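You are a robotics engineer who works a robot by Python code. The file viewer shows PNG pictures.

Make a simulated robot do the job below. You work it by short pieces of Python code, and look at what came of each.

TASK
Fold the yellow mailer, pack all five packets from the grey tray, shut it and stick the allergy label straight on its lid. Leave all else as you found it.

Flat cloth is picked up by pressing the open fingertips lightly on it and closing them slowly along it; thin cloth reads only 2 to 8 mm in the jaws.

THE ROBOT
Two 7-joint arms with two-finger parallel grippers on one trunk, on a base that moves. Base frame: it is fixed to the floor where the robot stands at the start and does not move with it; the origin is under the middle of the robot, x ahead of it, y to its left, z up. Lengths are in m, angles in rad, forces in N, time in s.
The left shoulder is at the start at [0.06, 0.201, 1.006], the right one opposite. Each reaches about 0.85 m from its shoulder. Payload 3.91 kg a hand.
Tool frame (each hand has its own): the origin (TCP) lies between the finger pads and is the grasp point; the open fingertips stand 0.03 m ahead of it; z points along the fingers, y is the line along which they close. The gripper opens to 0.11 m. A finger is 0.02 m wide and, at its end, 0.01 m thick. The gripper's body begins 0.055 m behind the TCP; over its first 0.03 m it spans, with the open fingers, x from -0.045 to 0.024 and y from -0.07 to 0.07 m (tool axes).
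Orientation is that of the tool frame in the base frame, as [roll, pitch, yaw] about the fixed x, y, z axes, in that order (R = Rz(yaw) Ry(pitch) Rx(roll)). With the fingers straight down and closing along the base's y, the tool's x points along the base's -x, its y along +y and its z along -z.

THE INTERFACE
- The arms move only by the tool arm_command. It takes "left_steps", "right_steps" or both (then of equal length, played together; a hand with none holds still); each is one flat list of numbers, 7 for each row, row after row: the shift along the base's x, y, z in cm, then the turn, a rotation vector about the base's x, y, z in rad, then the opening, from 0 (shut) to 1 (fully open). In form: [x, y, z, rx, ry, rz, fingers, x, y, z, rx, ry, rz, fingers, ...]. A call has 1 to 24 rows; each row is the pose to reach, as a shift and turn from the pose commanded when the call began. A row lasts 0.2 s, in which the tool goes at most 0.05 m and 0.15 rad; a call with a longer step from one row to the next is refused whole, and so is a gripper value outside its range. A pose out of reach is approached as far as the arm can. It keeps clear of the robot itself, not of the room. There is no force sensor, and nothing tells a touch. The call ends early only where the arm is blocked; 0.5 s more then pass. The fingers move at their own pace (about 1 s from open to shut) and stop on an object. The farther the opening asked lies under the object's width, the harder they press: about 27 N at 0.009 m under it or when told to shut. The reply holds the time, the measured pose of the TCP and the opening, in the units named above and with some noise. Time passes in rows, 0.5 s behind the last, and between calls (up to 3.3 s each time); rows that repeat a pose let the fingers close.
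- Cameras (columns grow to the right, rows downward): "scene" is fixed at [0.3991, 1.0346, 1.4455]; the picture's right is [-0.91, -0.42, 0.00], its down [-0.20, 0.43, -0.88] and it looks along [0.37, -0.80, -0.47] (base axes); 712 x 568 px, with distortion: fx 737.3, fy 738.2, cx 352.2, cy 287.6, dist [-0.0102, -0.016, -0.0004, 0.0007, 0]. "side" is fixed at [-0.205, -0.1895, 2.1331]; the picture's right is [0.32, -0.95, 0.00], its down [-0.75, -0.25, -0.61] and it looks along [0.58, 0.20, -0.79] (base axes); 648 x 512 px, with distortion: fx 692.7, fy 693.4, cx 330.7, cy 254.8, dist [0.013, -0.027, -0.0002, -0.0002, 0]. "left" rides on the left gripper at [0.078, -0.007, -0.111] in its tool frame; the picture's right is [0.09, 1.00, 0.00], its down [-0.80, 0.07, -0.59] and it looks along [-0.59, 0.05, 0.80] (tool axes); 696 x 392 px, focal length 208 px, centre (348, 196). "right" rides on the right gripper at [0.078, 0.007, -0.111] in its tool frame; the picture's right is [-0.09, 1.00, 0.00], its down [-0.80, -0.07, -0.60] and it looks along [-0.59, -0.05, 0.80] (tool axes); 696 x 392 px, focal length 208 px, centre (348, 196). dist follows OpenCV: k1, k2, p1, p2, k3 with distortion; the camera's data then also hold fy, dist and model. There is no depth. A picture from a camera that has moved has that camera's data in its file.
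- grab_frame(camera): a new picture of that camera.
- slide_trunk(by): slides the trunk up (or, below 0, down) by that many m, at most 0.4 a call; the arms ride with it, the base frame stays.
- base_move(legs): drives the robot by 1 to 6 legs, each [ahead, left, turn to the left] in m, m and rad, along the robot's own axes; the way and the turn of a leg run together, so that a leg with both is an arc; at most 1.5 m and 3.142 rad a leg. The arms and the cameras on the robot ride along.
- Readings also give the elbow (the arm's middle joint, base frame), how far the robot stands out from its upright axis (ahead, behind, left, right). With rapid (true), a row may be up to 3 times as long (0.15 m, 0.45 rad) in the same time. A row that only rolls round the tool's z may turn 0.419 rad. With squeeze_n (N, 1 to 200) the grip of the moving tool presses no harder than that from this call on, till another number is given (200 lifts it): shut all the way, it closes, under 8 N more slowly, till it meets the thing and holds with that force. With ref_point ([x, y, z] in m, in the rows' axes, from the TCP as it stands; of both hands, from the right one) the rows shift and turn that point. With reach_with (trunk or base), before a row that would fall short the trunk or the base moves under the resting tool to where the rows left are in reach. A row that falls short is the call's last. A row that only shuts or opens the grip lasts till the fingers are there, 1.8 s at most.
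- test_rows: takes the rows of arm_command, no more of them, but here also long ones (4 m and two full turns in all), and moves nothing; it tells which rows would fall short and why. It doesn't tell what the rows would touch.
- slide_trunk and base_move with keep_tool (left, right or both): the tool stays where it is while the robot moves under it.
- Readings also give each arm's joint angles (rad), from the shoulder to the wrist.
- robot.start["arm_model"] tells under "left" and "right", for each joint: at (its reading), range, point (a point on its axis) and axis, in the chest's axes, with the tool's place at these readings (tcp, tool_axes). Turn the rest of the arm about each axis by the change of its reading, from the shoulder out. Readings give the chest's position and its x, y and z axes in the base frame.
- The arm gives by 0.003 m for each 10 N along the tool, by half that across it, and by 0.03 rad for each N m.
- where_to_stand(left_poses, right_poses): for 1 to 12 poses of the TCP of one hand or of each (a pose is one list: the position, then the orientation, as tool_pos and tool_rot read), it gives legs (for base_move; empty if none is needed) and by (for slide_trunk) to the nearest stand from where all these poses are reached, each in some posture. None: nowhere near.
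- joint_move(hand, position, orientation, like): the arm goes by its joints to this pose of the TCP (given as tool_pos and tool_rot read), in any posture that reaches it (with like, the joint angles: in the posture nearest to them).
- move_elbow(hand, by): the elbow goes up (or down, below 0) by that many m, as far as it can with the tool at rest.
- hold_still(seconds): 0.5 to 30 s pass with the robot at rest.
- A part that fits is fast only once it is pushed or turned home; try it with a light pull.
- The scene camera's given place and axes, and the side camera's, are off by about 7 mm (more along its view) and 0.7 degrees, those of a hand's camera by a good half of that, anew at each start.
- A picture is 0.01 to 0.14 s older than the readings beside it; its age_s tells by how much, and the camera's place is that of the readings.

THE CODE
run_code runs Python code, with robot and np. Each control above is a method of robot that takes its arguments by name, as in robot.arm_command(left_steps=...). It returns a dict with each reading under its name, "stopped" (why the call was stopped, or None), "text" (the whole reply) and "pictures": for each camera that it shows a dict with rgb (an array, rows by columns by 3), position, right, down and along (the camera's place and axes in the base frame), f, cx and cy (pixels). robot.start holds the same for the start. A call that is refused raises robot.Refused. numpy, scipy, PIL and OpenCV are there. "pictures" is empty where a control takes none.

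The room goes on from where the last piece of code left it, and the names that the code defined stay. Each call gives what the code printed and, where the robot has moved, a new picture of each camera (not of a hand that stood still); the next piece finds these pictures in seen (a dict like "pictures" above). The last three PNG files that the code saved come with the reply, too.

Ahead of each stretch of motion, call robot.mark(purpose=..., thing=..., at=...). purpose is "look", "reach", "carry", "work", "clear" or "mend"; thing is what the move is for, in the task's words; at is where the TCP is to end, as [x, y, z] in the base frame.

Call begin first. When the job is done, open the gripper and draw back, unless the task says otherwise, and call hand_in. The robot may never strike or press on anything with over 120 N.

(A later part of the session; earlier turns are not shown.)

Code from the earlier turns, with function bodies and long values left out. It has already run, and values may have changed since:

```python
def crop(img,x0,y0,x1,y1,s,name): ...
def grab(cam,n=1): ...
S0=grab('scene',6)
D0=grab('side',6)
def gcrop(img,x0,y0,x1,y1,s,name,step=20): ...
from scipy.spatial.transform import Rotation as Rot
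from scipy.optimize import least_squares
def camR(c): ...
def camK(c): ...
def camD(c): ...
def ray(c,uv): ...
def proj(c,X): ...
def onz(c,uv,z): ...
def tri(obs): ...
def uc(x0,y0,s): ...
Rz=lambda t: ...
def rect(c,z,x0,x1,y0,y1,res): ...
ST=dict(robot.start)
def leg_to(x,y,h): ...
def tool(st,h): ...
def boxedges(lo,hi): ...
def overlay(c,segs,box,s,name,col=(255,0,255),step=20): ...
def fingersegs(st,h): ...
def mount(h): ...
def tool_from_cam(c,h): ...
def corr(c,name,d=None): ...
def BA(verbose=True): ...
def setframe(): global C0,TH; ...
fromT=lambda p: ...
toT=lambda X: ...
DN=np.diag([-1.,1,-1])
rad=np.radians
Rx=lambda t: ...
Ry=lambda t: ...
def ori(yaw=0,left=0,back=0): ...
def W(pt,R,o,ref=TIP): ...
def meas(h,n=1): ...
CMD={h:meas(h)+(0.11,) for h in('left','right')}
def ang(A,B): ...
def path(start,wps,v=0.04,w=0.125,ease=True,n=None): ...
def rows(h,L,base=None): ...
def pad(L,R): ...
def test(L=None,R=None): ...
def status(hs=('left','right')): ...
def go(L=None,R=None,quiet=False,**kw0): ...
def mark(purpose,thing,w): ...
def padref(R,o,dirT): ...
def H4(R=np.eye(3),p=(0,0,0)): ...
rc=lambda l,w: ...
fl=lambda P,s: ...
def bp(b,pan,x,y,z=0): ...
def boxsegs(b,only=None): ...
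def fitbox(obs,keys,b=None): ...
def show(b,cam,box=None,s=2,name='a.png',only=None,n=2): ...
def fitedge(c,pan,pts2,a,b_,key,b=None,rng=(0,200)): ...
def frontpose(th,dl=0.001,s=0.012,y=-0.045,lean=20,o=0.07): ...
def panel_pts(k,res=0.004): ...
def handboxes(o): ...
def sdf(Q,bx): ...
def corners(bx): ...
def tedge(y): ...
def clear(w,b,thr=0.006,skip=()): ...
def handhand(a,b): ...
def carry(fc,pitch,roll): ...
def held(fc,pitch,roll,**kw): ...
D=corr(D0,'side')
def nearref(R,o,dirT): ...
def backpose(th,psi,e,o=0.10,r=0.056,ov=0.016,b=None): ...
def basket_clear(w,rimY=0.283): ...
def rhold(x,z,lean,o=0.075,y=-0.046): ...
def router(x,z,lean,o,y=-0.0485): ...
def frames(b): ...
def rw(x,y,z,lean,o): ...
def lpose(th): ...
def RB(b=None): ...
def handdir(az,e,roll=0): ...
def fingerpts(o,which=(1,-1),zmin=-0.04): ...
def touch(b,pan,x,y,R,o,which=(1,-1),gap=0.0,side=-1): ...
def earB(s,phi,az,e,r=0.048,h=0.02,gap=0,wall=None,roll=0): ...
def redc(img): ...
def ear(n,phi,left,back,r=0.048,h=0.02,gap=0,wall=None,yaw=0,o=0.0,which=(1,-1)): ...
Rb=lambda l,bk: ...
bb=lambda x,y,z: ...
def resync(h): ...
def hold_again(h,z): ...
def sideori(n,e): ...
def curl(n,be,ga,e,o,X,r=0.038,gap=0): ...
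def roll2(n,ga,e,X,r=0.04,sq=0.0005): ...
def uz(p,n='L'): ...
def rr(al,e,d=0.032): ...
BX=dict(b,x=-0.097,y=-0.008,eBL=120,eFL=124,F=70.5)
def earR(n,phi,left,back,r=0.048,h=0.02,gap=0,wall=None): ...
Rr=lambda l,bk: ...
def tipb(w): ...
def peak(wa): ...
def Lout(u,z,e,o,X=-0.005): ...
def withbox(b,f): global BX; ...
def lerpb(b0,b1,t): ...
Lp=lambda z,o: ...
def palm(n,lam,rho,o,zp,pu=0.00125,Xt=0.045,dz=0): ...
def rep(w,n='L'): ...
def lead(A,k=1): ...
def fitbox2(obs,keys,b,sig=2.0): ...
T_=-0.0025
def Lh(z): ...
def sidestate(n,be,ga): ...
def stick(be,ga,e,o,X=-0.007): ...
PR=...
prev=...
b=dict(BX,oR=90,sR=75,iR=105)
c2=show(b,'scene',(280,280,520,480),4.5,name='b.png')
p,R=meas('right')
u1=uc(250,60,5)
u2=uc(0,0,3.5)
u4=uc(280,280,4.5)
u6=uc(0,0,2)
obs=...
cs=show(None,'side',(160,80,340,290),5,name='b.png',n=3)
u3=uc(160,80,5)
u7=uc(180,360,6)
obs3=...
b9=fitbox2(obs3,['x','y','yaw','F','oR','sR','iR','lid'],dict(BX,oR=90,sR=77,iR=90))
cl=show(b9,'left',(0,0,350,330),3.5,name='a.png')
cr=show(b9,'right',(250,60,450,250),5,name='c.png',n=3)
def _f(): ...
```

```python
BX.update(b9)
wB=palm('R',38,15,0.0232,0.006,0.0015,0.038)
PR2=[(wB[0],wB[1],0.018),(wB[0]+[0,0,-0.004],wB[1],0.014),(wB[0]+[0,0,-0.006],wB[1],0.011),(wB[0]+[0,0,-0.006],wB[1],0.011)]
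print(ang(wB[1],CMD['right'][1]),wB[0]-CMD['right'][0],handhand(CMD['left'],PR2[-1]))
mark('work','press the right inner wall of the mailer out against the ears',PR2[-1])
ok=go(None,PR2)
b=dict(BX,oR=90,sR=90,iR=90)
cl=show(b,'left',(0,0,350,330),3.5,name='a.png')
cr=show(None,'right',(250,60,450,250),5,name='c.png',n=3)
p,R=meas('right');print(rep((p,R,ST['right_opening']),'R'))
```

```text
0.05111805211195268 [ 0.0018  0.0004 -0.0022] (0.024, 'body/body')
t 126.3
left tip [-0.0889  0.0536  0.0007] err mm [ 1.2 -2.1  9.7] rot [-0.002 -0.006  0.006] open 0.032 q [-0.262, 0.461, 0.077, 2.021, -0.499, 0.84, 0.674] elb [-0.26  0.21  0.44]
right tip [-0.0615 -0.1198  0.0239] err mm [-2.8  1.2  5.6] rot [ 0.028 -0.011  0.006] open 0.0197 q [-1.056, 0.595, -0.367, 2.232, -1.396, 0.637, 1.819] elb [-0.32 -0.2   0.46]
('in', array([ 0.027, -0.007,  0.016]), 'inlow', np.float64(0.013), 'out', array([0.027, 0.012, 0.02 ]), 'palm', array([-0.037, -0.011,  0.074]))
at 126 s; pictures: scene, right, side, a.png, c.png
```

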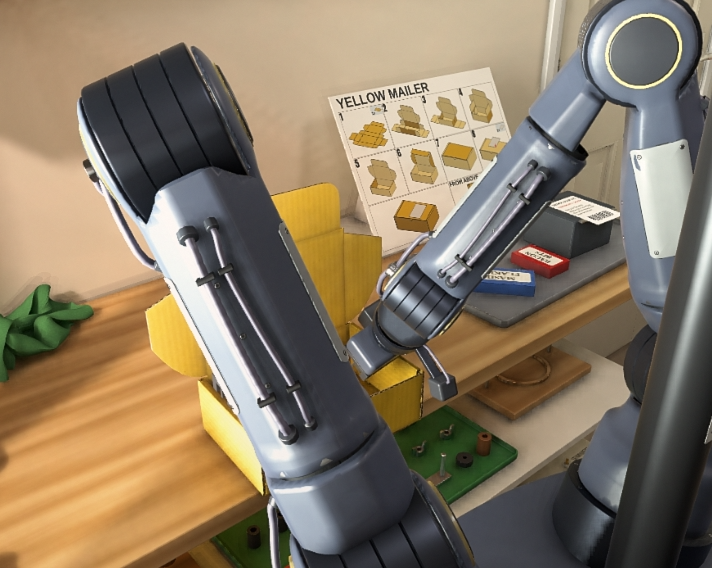

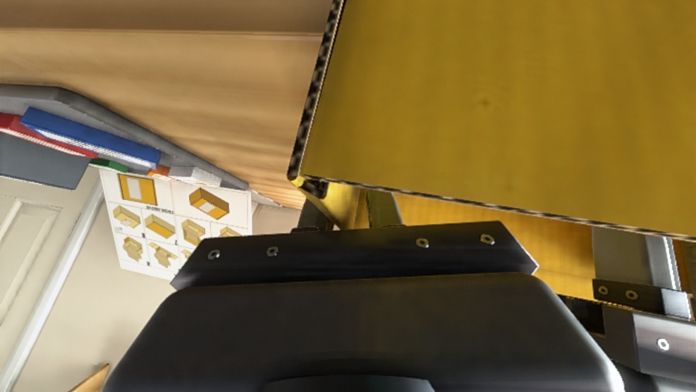

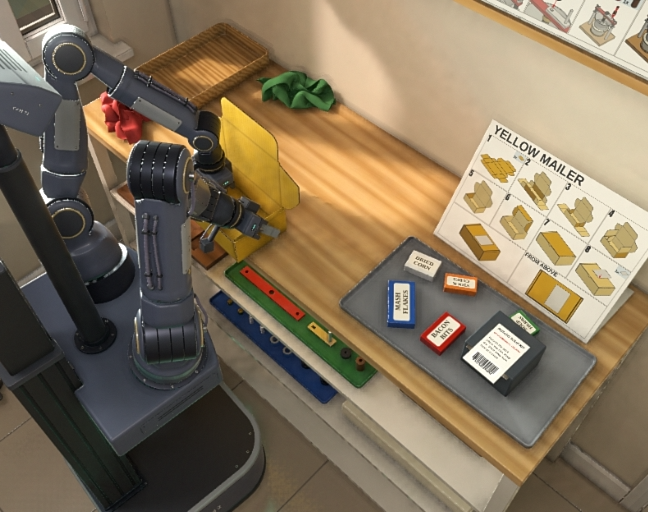

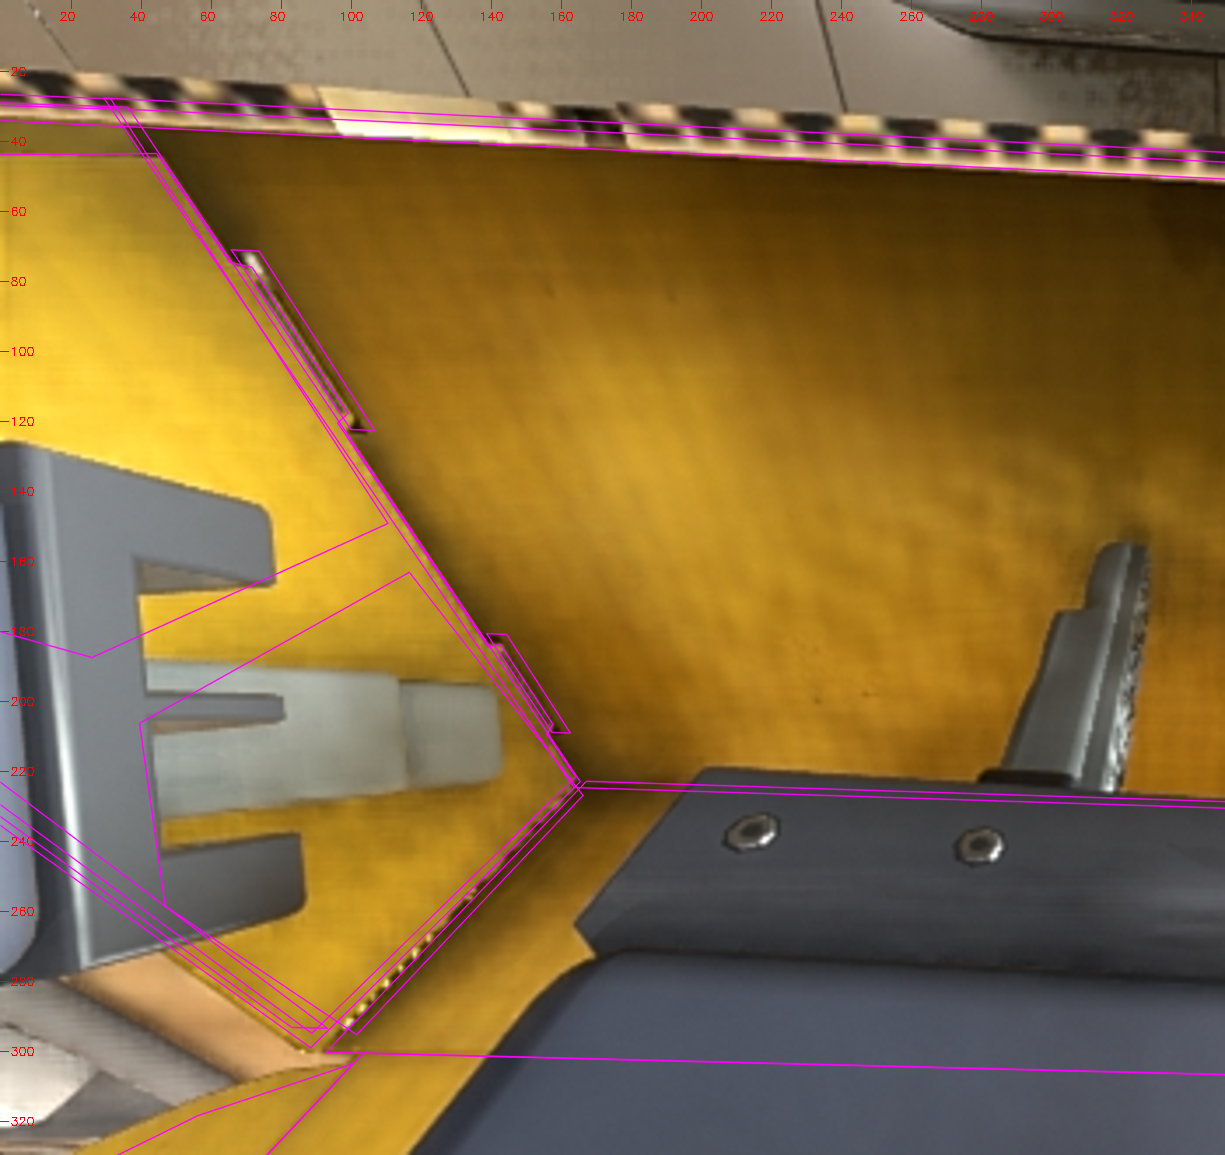

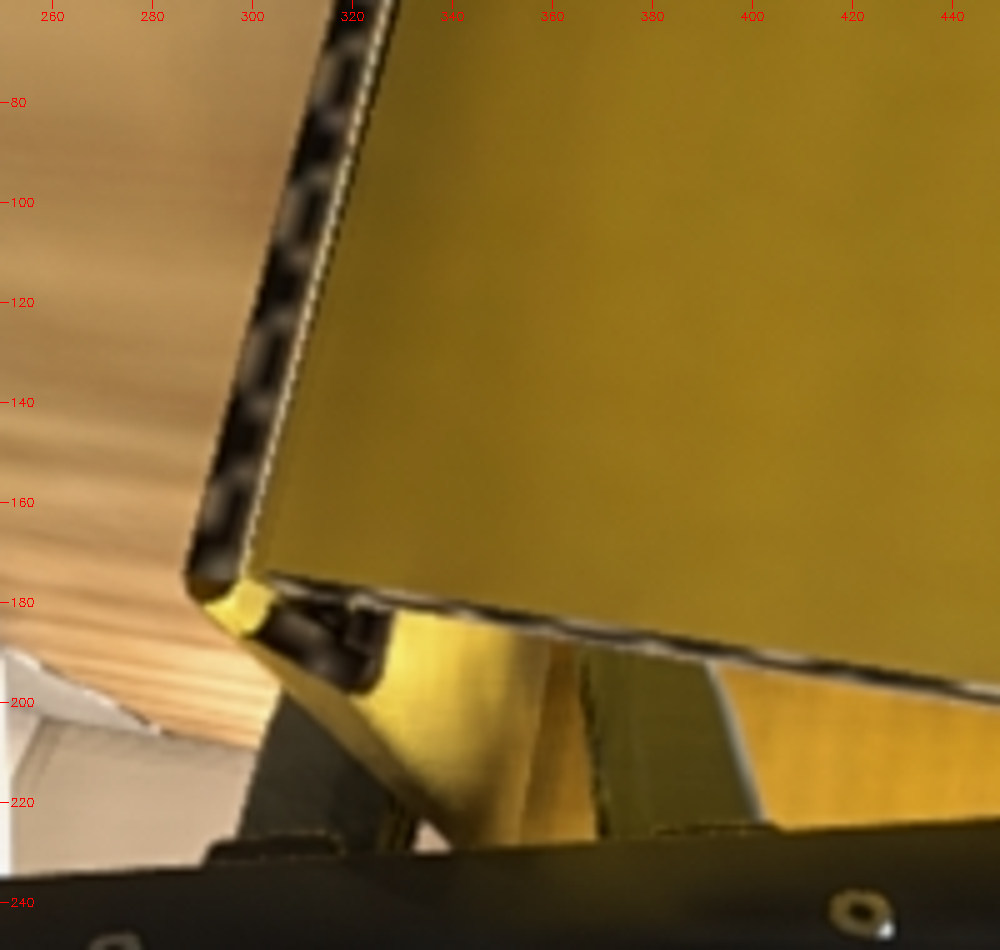

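```python
p,R,o=CMD['right']
PD=[(p+[0,0,-d],R,0.015) for d in(0.004,0.008,0.0115)]
mark('work','press the top of the right inner wall home',PD[-1])
ok=go(None,PD)
cl=show(None,'left',(0,0,350,330),3.5,name='a.png')
cr=show(None,'right',(260,130,400,240),8,name='c.png',n=3)
p,R=meas('right');print(rep((p,R,ST['right_opening']),'R'))
```

```text
t 127.4
left tip [-0.089   0.0536  0.0007] err mm [ 1.2 -2.1  9.7] rot [-0.002 -0.006  0.006] open 0.032 q [-0.262, 0.461, 0.077, 2.021, -0.501, 0.84, 0.674] elb [-0.26  0.21  0.44]
right tip [-0.0609 -0.1202  0.0179] err mm [-2.2  0.8 11. ] rot [0.023 0.007 0.008] open 0.0217 q [-1.042, 0.616, -0.367, 2.229, -1.4, 0.621, 1.82] elb [-0.32 -0.19  0.46]
('in', array([ 0.028, -0.008,  0.009]), 'inlow', np.float64(0.007), 'out', array([0.028, 0.014, 0.015]), 'palm', array([-0.035, -0.01 ,  0.069]))
at 128 s; pictures: scene, right, side, a.png, c.png
```

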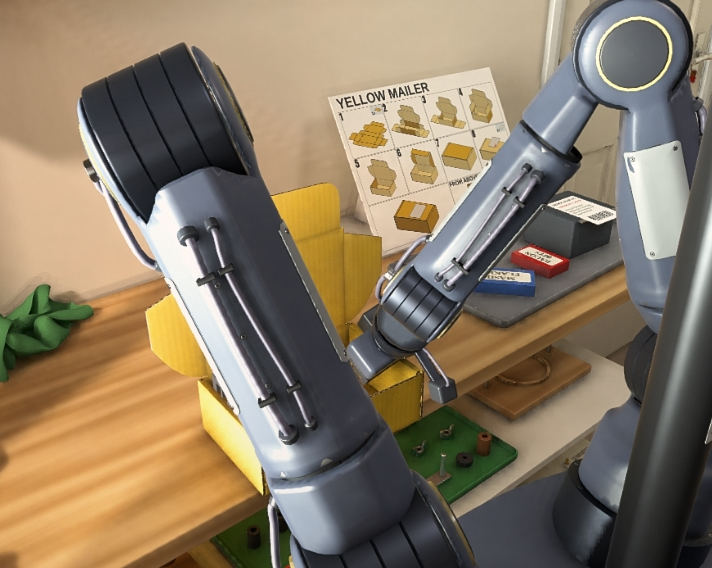

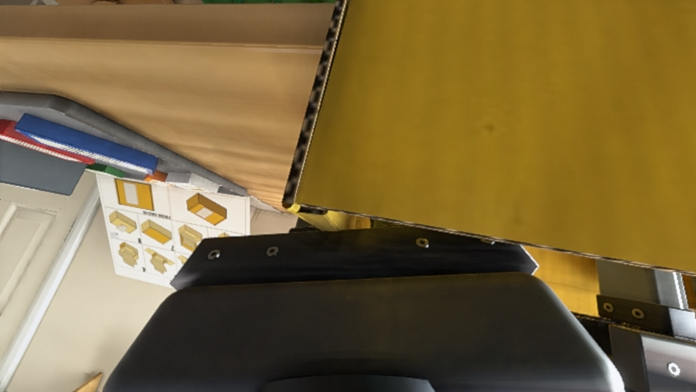

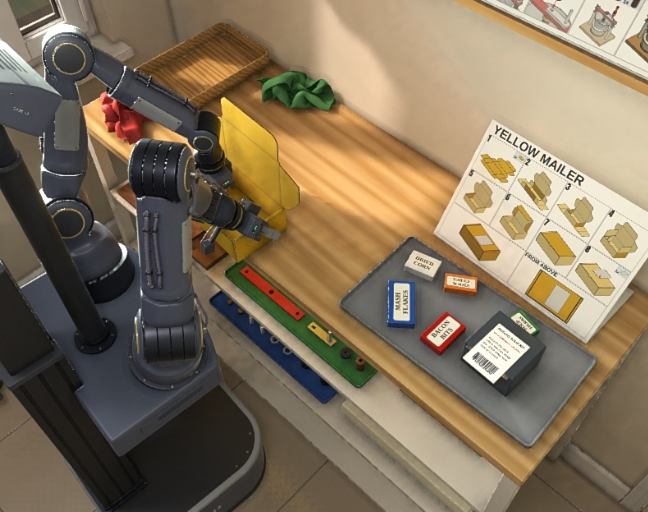

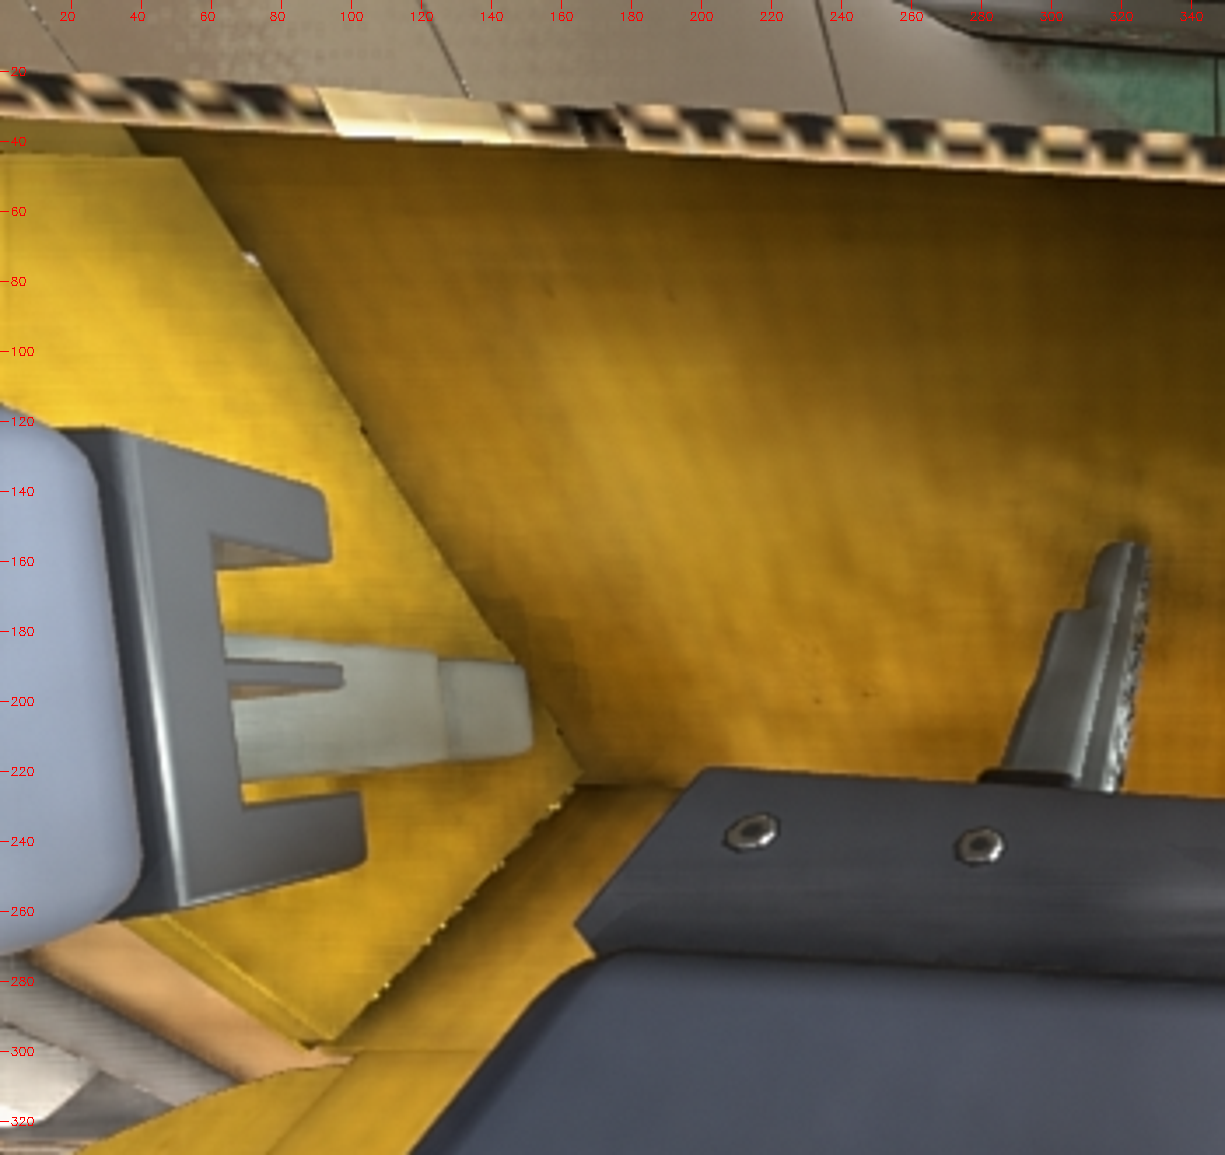

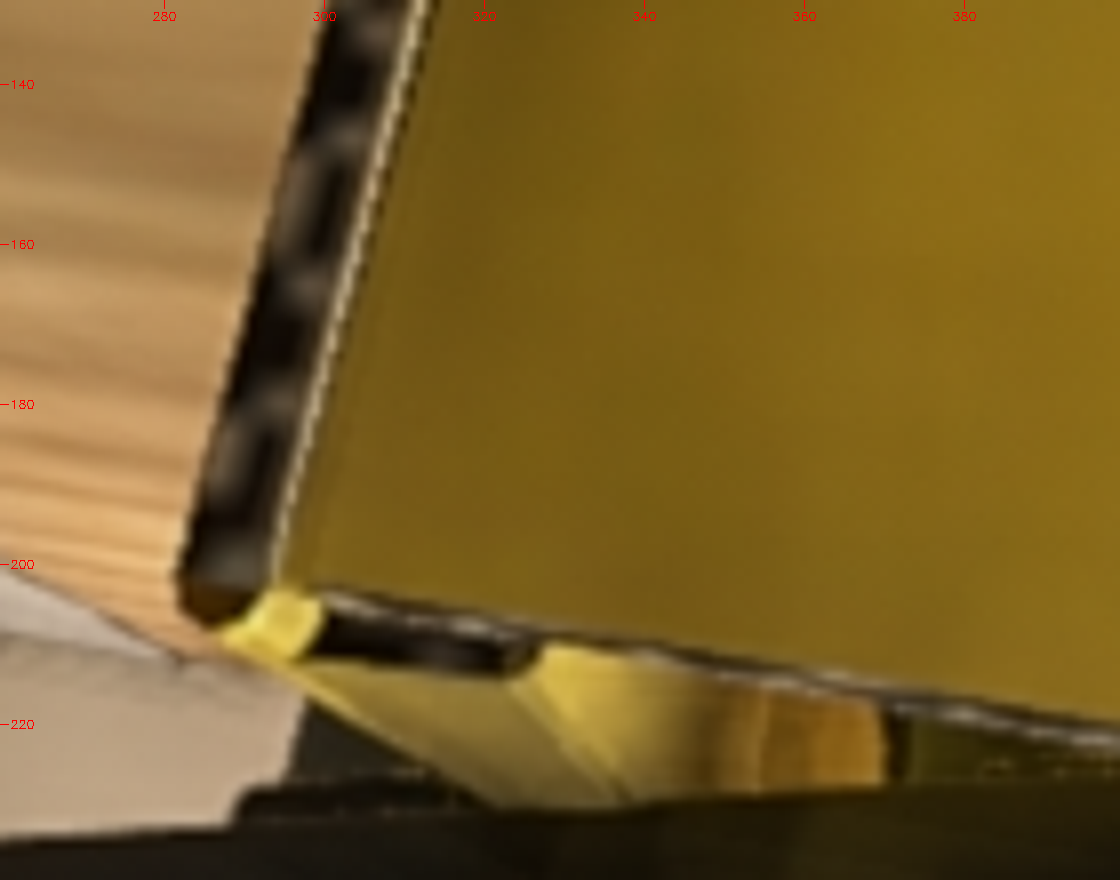

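```python
cs=show(None,'side',(370,235,570,410),7,name='a.png',n=6)
c2=show(None,'side',(425,110,648,350),5.5,name='b.png',n=6)
print(type(S0),type(D0),type(D)); 
try: print(S0.keys(),D0.keys(),D.keys())
except Exception as e: print(e)
```

```text
<class 'dict'> <class 'dict'> <class 'dict'>
dict_keys(['position', 'right', 'down', 'along', 'f', 'cx', 'cy', 'fy', 'dist', 'model', 'age_s', 'rgb']) dict_keys(['position', 'right', 'down', 'along', 'f', 'cx', 'cy', 'fy', 'dist', 'model', 'age_s', 'rgb']) dict_keys(['position', 'right', 'down', 'along', 'f', 'cx', 'cy', 'fy', 'dist', 'model', 'age_s', 'rgb'])
at 128 s; pictures: a.png, b.png
```

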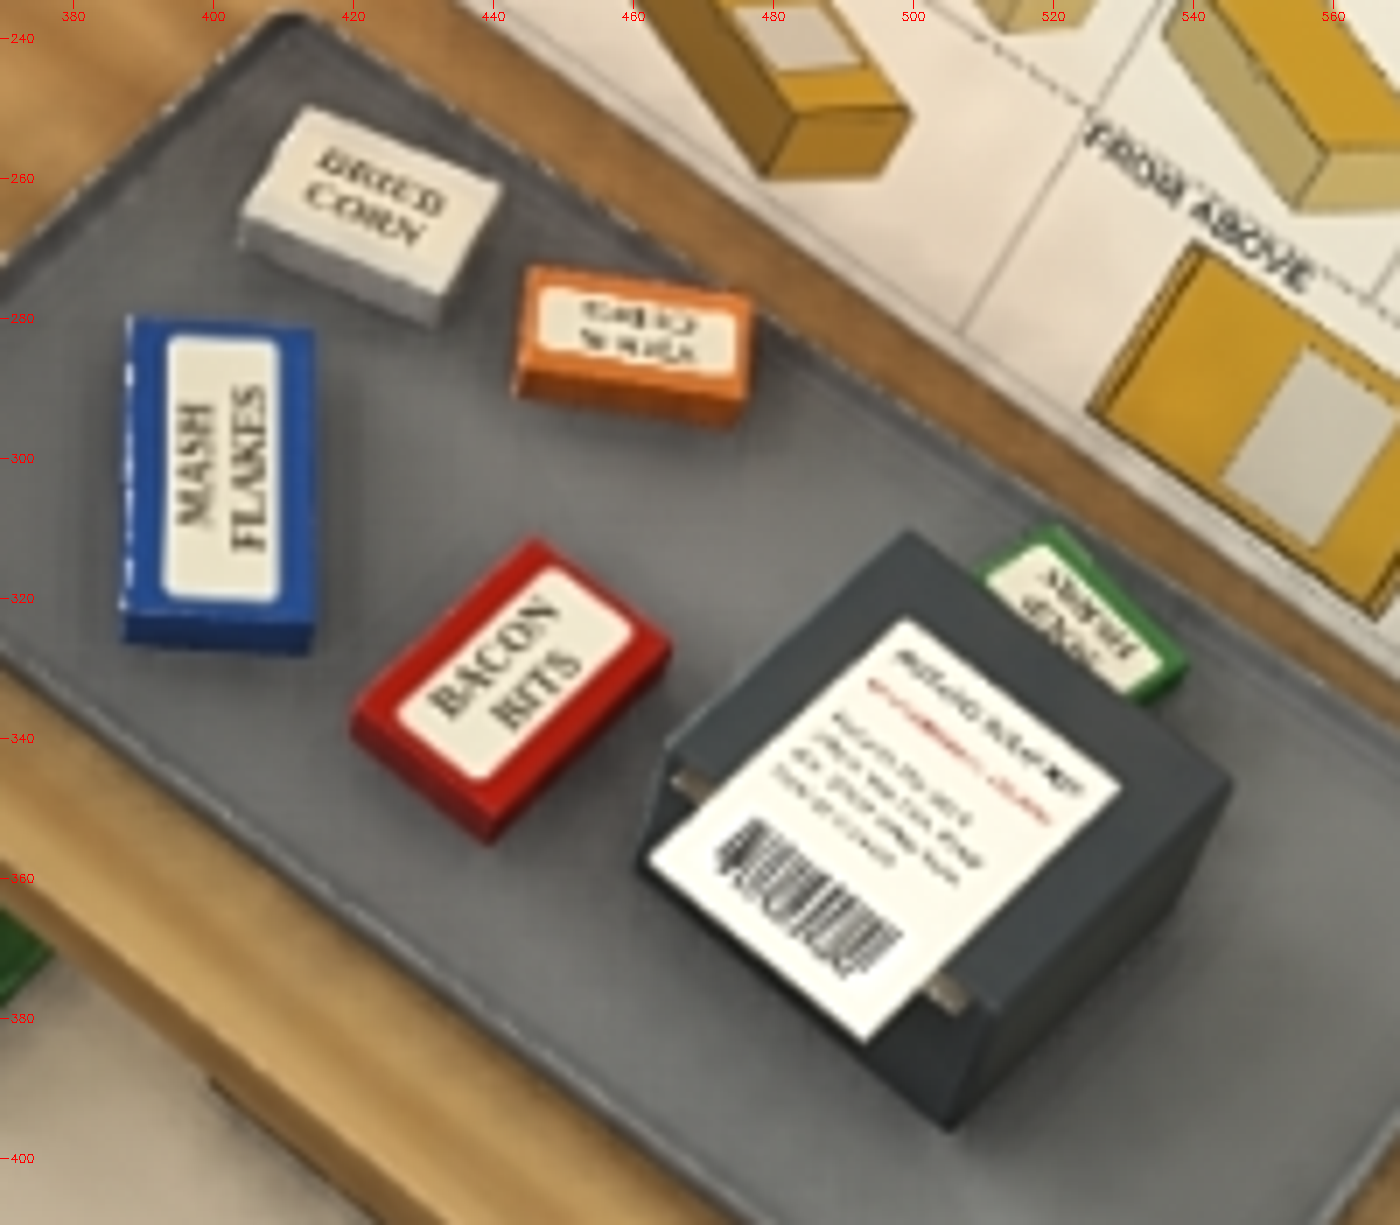

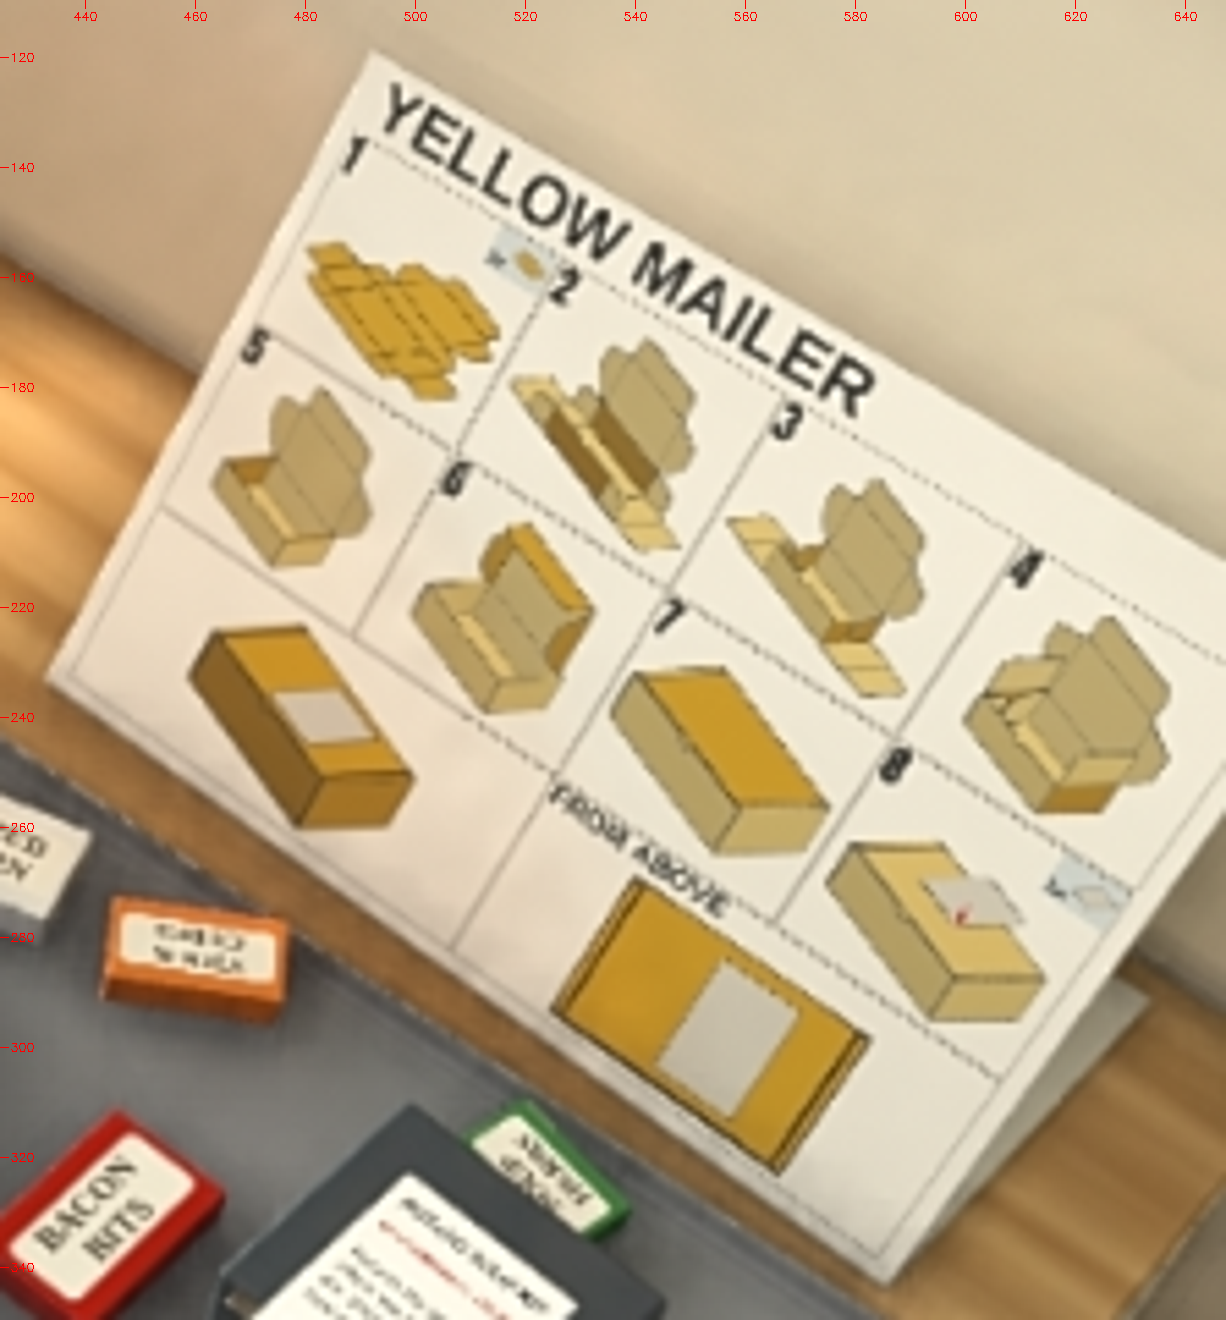

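```python
print(S0['position'],D0['position'],D['position'],cs['position'])
sc_now=corr(grab('scene',1),'scene');print(sc_now['position'])
S0c=corr(S0,'scene') if np.linalg.norm(np.array(S0['position'])-[0.3991,1.0346,1.4455])<1e-3 else S0
overlay(S0c,[],(400,175,640,330),6,'a.png')
```

```text
[0.3991 1.0346 1.4455] [-0.205  -0.1895  2.1331] [-0.2042 -0.1885  2.1316] [-0.2042 -0.1885  2.1316]
[0.403  1.0342 1.4391]
at 128 s; pictures: a.png
```

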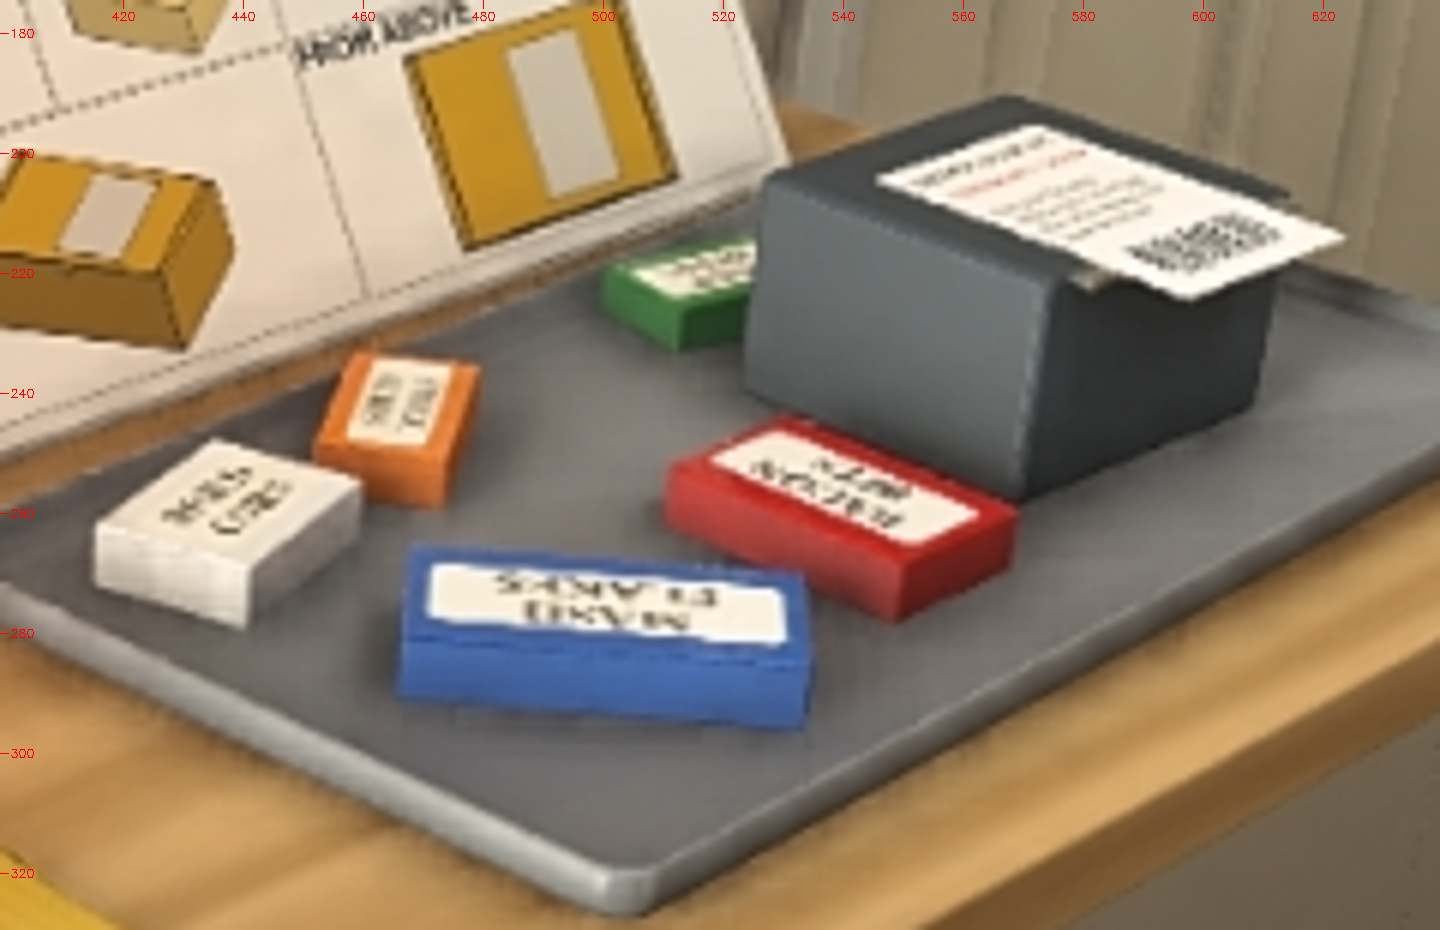

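```python
us=uc(370,235,7);uq=uc(400,175,6)
A_,B_,C_,D_=(1,1),(1,-1),(-1,-1),(-1,1)
def ob(c,u,lst): return [(c,k,t,u(*p)) for k,t,p in lst]
PO={'white':ob(cs,us,[(A_,1,(308,104)),(B_,1,(502,184)),(C_,1,(440,296)),(D_,1,(243,210)),(C_,0,(430,330)),(D_,0,(238,245))])+ob(S0c,uq,[(A_,1,(95,530)),(B_,1,(213,438)),(C_,1,(362,485)),(D_,1,(252,567)),(A_,0,(95,585)),(D_,0,(245,630)),(C_,0,(358,535))]),
'orange':ob(cs,us,[(A_,1,(530,265)),(B_,1,(755,293)),(C_,1,(745,393)),(D_,1,(517,362)),(D_,0,(513,396)),(C_,0,(735,428))])+ob(S0c,uq,[(A_,1,(315,445)),(B_,1,(353,352)),(C_,1,(481,365)),(D_,1,(448,463)),(D_,0,(443,508))]),
'blue':ob(cs,us,[(A_,1,(130,318)),(B_,1,(316,328)),(C_,1,(315,620)),(D_,1,(124,608)),(D_,0,(124,645)),(C_,0,(308,657))])+ob(S0c,uq,[(A_,1,(403,635)),(B_,1,(412,545)),(C_,1,(805,572)),(D_,1,(812,665)),(A_,0,(398,695)),(D_,0,(803,728))]),
'red':ob(cs,us,[(A_,1,(536,538)),(B_,1,(675,643)),(C_,1,(492,812)),(D_,1,(351,708)),(C_,0,(488,846)),(D_,0,(350,738))])+ob(S0c,uq,[(A_,1,(667,468)),(B_,1,(788,413)),(C_,1,(1021,510)),(D_,1,(905,565)),(A_,0,(665,522)),(D_,0,(897,623)),(C_,0,(1012,565))]),
'green':ob(cs,us,[(A_,1,(1055,524)),(B_,1,(1190,663))])+ob(S0c,uq,[(A_,1,(603,268)),(D_,1,(683,307)),(A_,0,(602,308)),(D_,0,(679,352))]),
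'disp':ob(cs,us,[(A_,1,(908,530)),(B_,1,(1235,780)),(C_,1,(995,1008)),(D_,1,(665,745)),(C_,0,(950,1133)),(D_,0,(637,862))])+ob(S0c,uq,[(A_,1,(765,180)),(B_,1,(1012,93)),(C_,1,(1290,193)),(D_,1,(1050,285)),(A_,0,(745,388)),(D_,0,(1025,500)),(C_,0,(1253,405))])}
def cub(q,k,t): return np.array([q[0],q[1],q[6]])+Rz(q[2])@[k[0]*q[3]/2,k[1]*q[4]/2,t*q[5]]
PK={}
for n,O in PO.items():
    x0={'white':(0.14,-0.41),'orange':(0.16,-0.51),'blue':(0.03,-0.45),'red':(0.04,-0.565),'green':(0.18,-0.67),'disp':(0.06,-0.69)}[n]
    s=least_squares(lambda q:np.concatenate([proj(c,fromT(cub(q,k,t)))[0]-uv for c,k,t,uv in O]),[*x0,0.3,0.06,0.06,0.025,0.0],x_scale=[.01,.01,.1,.01,.01,.01,.01])
    PK[n]=s.x;q=s.x;print(n,'xy',np.round(q[:2],4),'yaw',round(np.degrees(q[2]),1),'dims',np.round(q[3:6],4),'z0',round(q[6],4),'rms',round(np.sqrt(np.mean(s.fun**2)),2))
for n,a,b_ in[('card TL',uc(425,110,5.5)(372,48),(328,96)),('card BL',uc(425,110,5.5)(48,680),(378,257)),('card BR',uc(425,110,5.5)(888,1287),uq(790,165))]:
    print(n,a,b_)
```

```text
white xy [ 0.1234 -0.4219] yaw 18.1 dims [0.0497 0.0691 0.0186] z0 0.0022 rms 0.34
orange xy [ 0.146  -0.5134] yaw 36.3 dims [0.0396 0.071  0.0163] z0 0.0028 rms 0.34
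blue xy [ 0.0124 -0.4594] yaw 42.5 dims [0.1091 0.0571 0.0191] z0 0.0026 rms 0.22
red xy [ 0.0215 -0.5707] yaw 1.8 dims [0.0847 0.0539 0.0182] z0 0.0031 rms 0.34
green xy [ 0.1597 -0.674 ] yaw -9.8 dims [0.04   0.0592 0.0148] z0 0.0024 rms 0.19
disp xy [ 0.0583 -0.6917] yaw -0.2 dims [0.1064 0.1161 0.0703] z0 0.0049 rms 0.53
card TL (492.22727272727275, 118.31818181818181) (328, 96)
card BL (433.3181818181818, 233.22727272727275) (378, 257)
card BR (586.0454545454545, 343.5909090909091) (531.25, 202.08333333333334)
at 128 s; pictures: none, as the robot has not moved
```

```python
BX.update(oR=90,sR=91,iR=89)
def Rg(yaw,lam): return Rz(rad(yaw))@Ry(-rad(lam))@DN      # closing across, leaning back about the closing axis
p,R,o=CMD['right']
RO=[(p+[0,0.002,0.009],R,0.03),(p+[0,0.005,0.018],R,0.045)]
wps=[W(bb(0.015,-0.112,0.06),RB()@Rx(-rad(9))@Ry(-rad(28))@DN,0.045),W(bb(0.0,-0.116,0.100),Rz(rad(8))@Rx(-rad(3))@Ry(-rad(18))@DN,0.05),W((-0.103,-0.15,0.118),Rg(26,11),0.07),W((-0.103,-0.18,0.12),Rg(42.5,8),0.078)]
RO+=path(RO[-1],wps,v=0.03,w=0.14)
pl,Rl,ol=CMD['left'];LE=[(pl+[0,0,0.002],Rl,ol),(pl+[0,0,0.0045],Rl,ol)]
for w in RO: print(tipb(w),clear(w,BX,0.008),handhand(LE[-1],w))
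test(LE,RO)
```

```text
[ 0.038 -0.113  0.016] ['base/f+tip 4.1', 'eBR/f- 3.6', 'eFR/body 1.5', 'oR/body -1.2', 'sR/body -2.5', 'iR/body -2.8', 'table/f+tip 5.8'] (0.022, 'body/body')
[ 0.038 -0.11   0.025] ['oR/f- 6.8', 'oR/body 7.4', 'sR/body 5.9', 'iR/body 5.8'] (0.019, 'body/body')
[ 0.027 -0.111  0.04 ] [] (0.026, 'body/body')
[ 0.013 -0.112  0.064] [] (0.039, 'body/body')
[ 0.004 -0.114  0.089] [] (0.055, 'joint/body')
[-0.001 -0.119  0.105] [] (0.066, 'joint/body')
[-0.004 -0.131  0.114] [] (0.081, 'joint/body')
[-0.006 -0.145  0.118] [] (0.098, 'joint/body')
[-0.006 -0.159  0.119] [] (0.114, 'body/f+tip')
[-0.006 -0.17   0.12 ] [] (0.126, 'body/f+tip')
[-0.005 -0.175  0.12 ] [] (0.132, 'body/f+tip')
every row is in reach
at 128 s; pictures: scene, side
```

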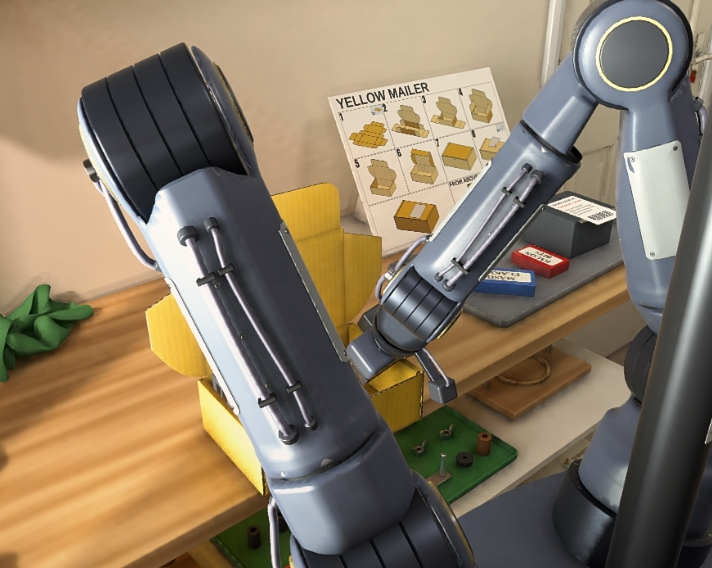

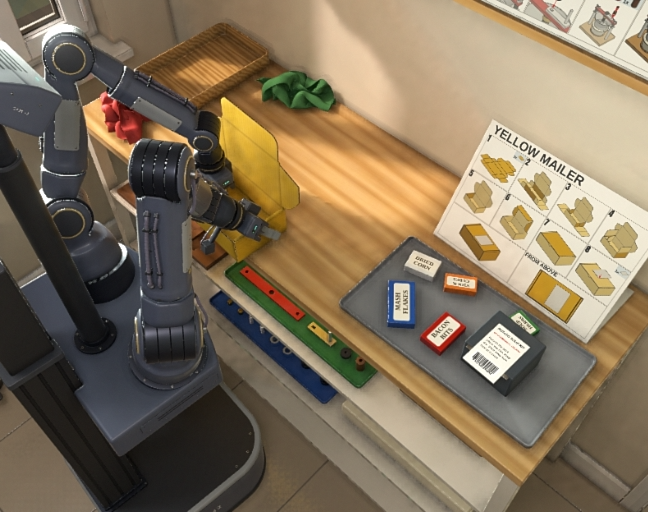

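```python
mark('clear','right side wall of the mailer',RO[-1])
ok=go(LE,RO)
cl=show(BX,'left',s=2,name='a.png')
cr=show(None,'right',s=2,name='c.png',n=3)
cs=show(BX,'side',(130,60,560,512),3,name='b.png',n=3)
print(ST['text'])
```

```text
t 131.4
left tip [-0.0876  0.0542  0.0021] err mm [ 2.6 -1.5  6.6] rot [ 0.    -0.     0.005] open 0.032 q [-0.262, 0.457, 0.079, 2.023, -0.496, 0.845, 0.672] elb [-0.26  0.21  0.44]
right tip [-0.1021 -0.1809  0.1188] err mm [ 0.9 -0.9 -1.2] rot [0.003 0.    0.001] open 0.0783 q [-0.487, 0.154, -0.084, 1.955, -0.295, 1.056, -0.241] elb [-0.38 -0.34  0.47]
t: 131.4
left_tool_pos: [0.7847, 0.4424, 0.8927]
left_tool_rot: [-3.141, -0.001, 2.595]
left_opening: 0.032
left_joint angles: [-0.262, 0.457, 0.079, 2.023, -0.496, 0.845, 0.672]
left_elbow: [0.7024, 0.6608, 1.3031]
right_tool_pos: [0.6589, 0.2388, 1.0107]
right_tool_rot: [3.14, 0.142, -2.882]
right_opening: 0.0783
right_joint angles: [-0.487, 0.154, -0.084, 1.955, -0.295, 1.056, -0.241]
right_elbow: [0.3409, 0.2254, 1.3285]
left joints allow a turn about the tool's z of: [4.189, -3.84]
right joints allow a turn about the tool's z of: [3.316, -2.793]
trunk travel left (down, up): [-0.451, 0.139]
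robot x, y, heading: [0.3914, 0.5287, -0.511]
stands out: [0.441, 0.287, 0.337, 0.364]
chest position: [0.3927, 0.5291, 1.0065]
chest axes: [[0.8701, -0.4929, -0.0008], [0.4929, 0.8701, 0.0003], [0.0006, -0.0007, 1.0]]
at 131 s; pictures: scene, right, side, a.png, c.png, b.png
```

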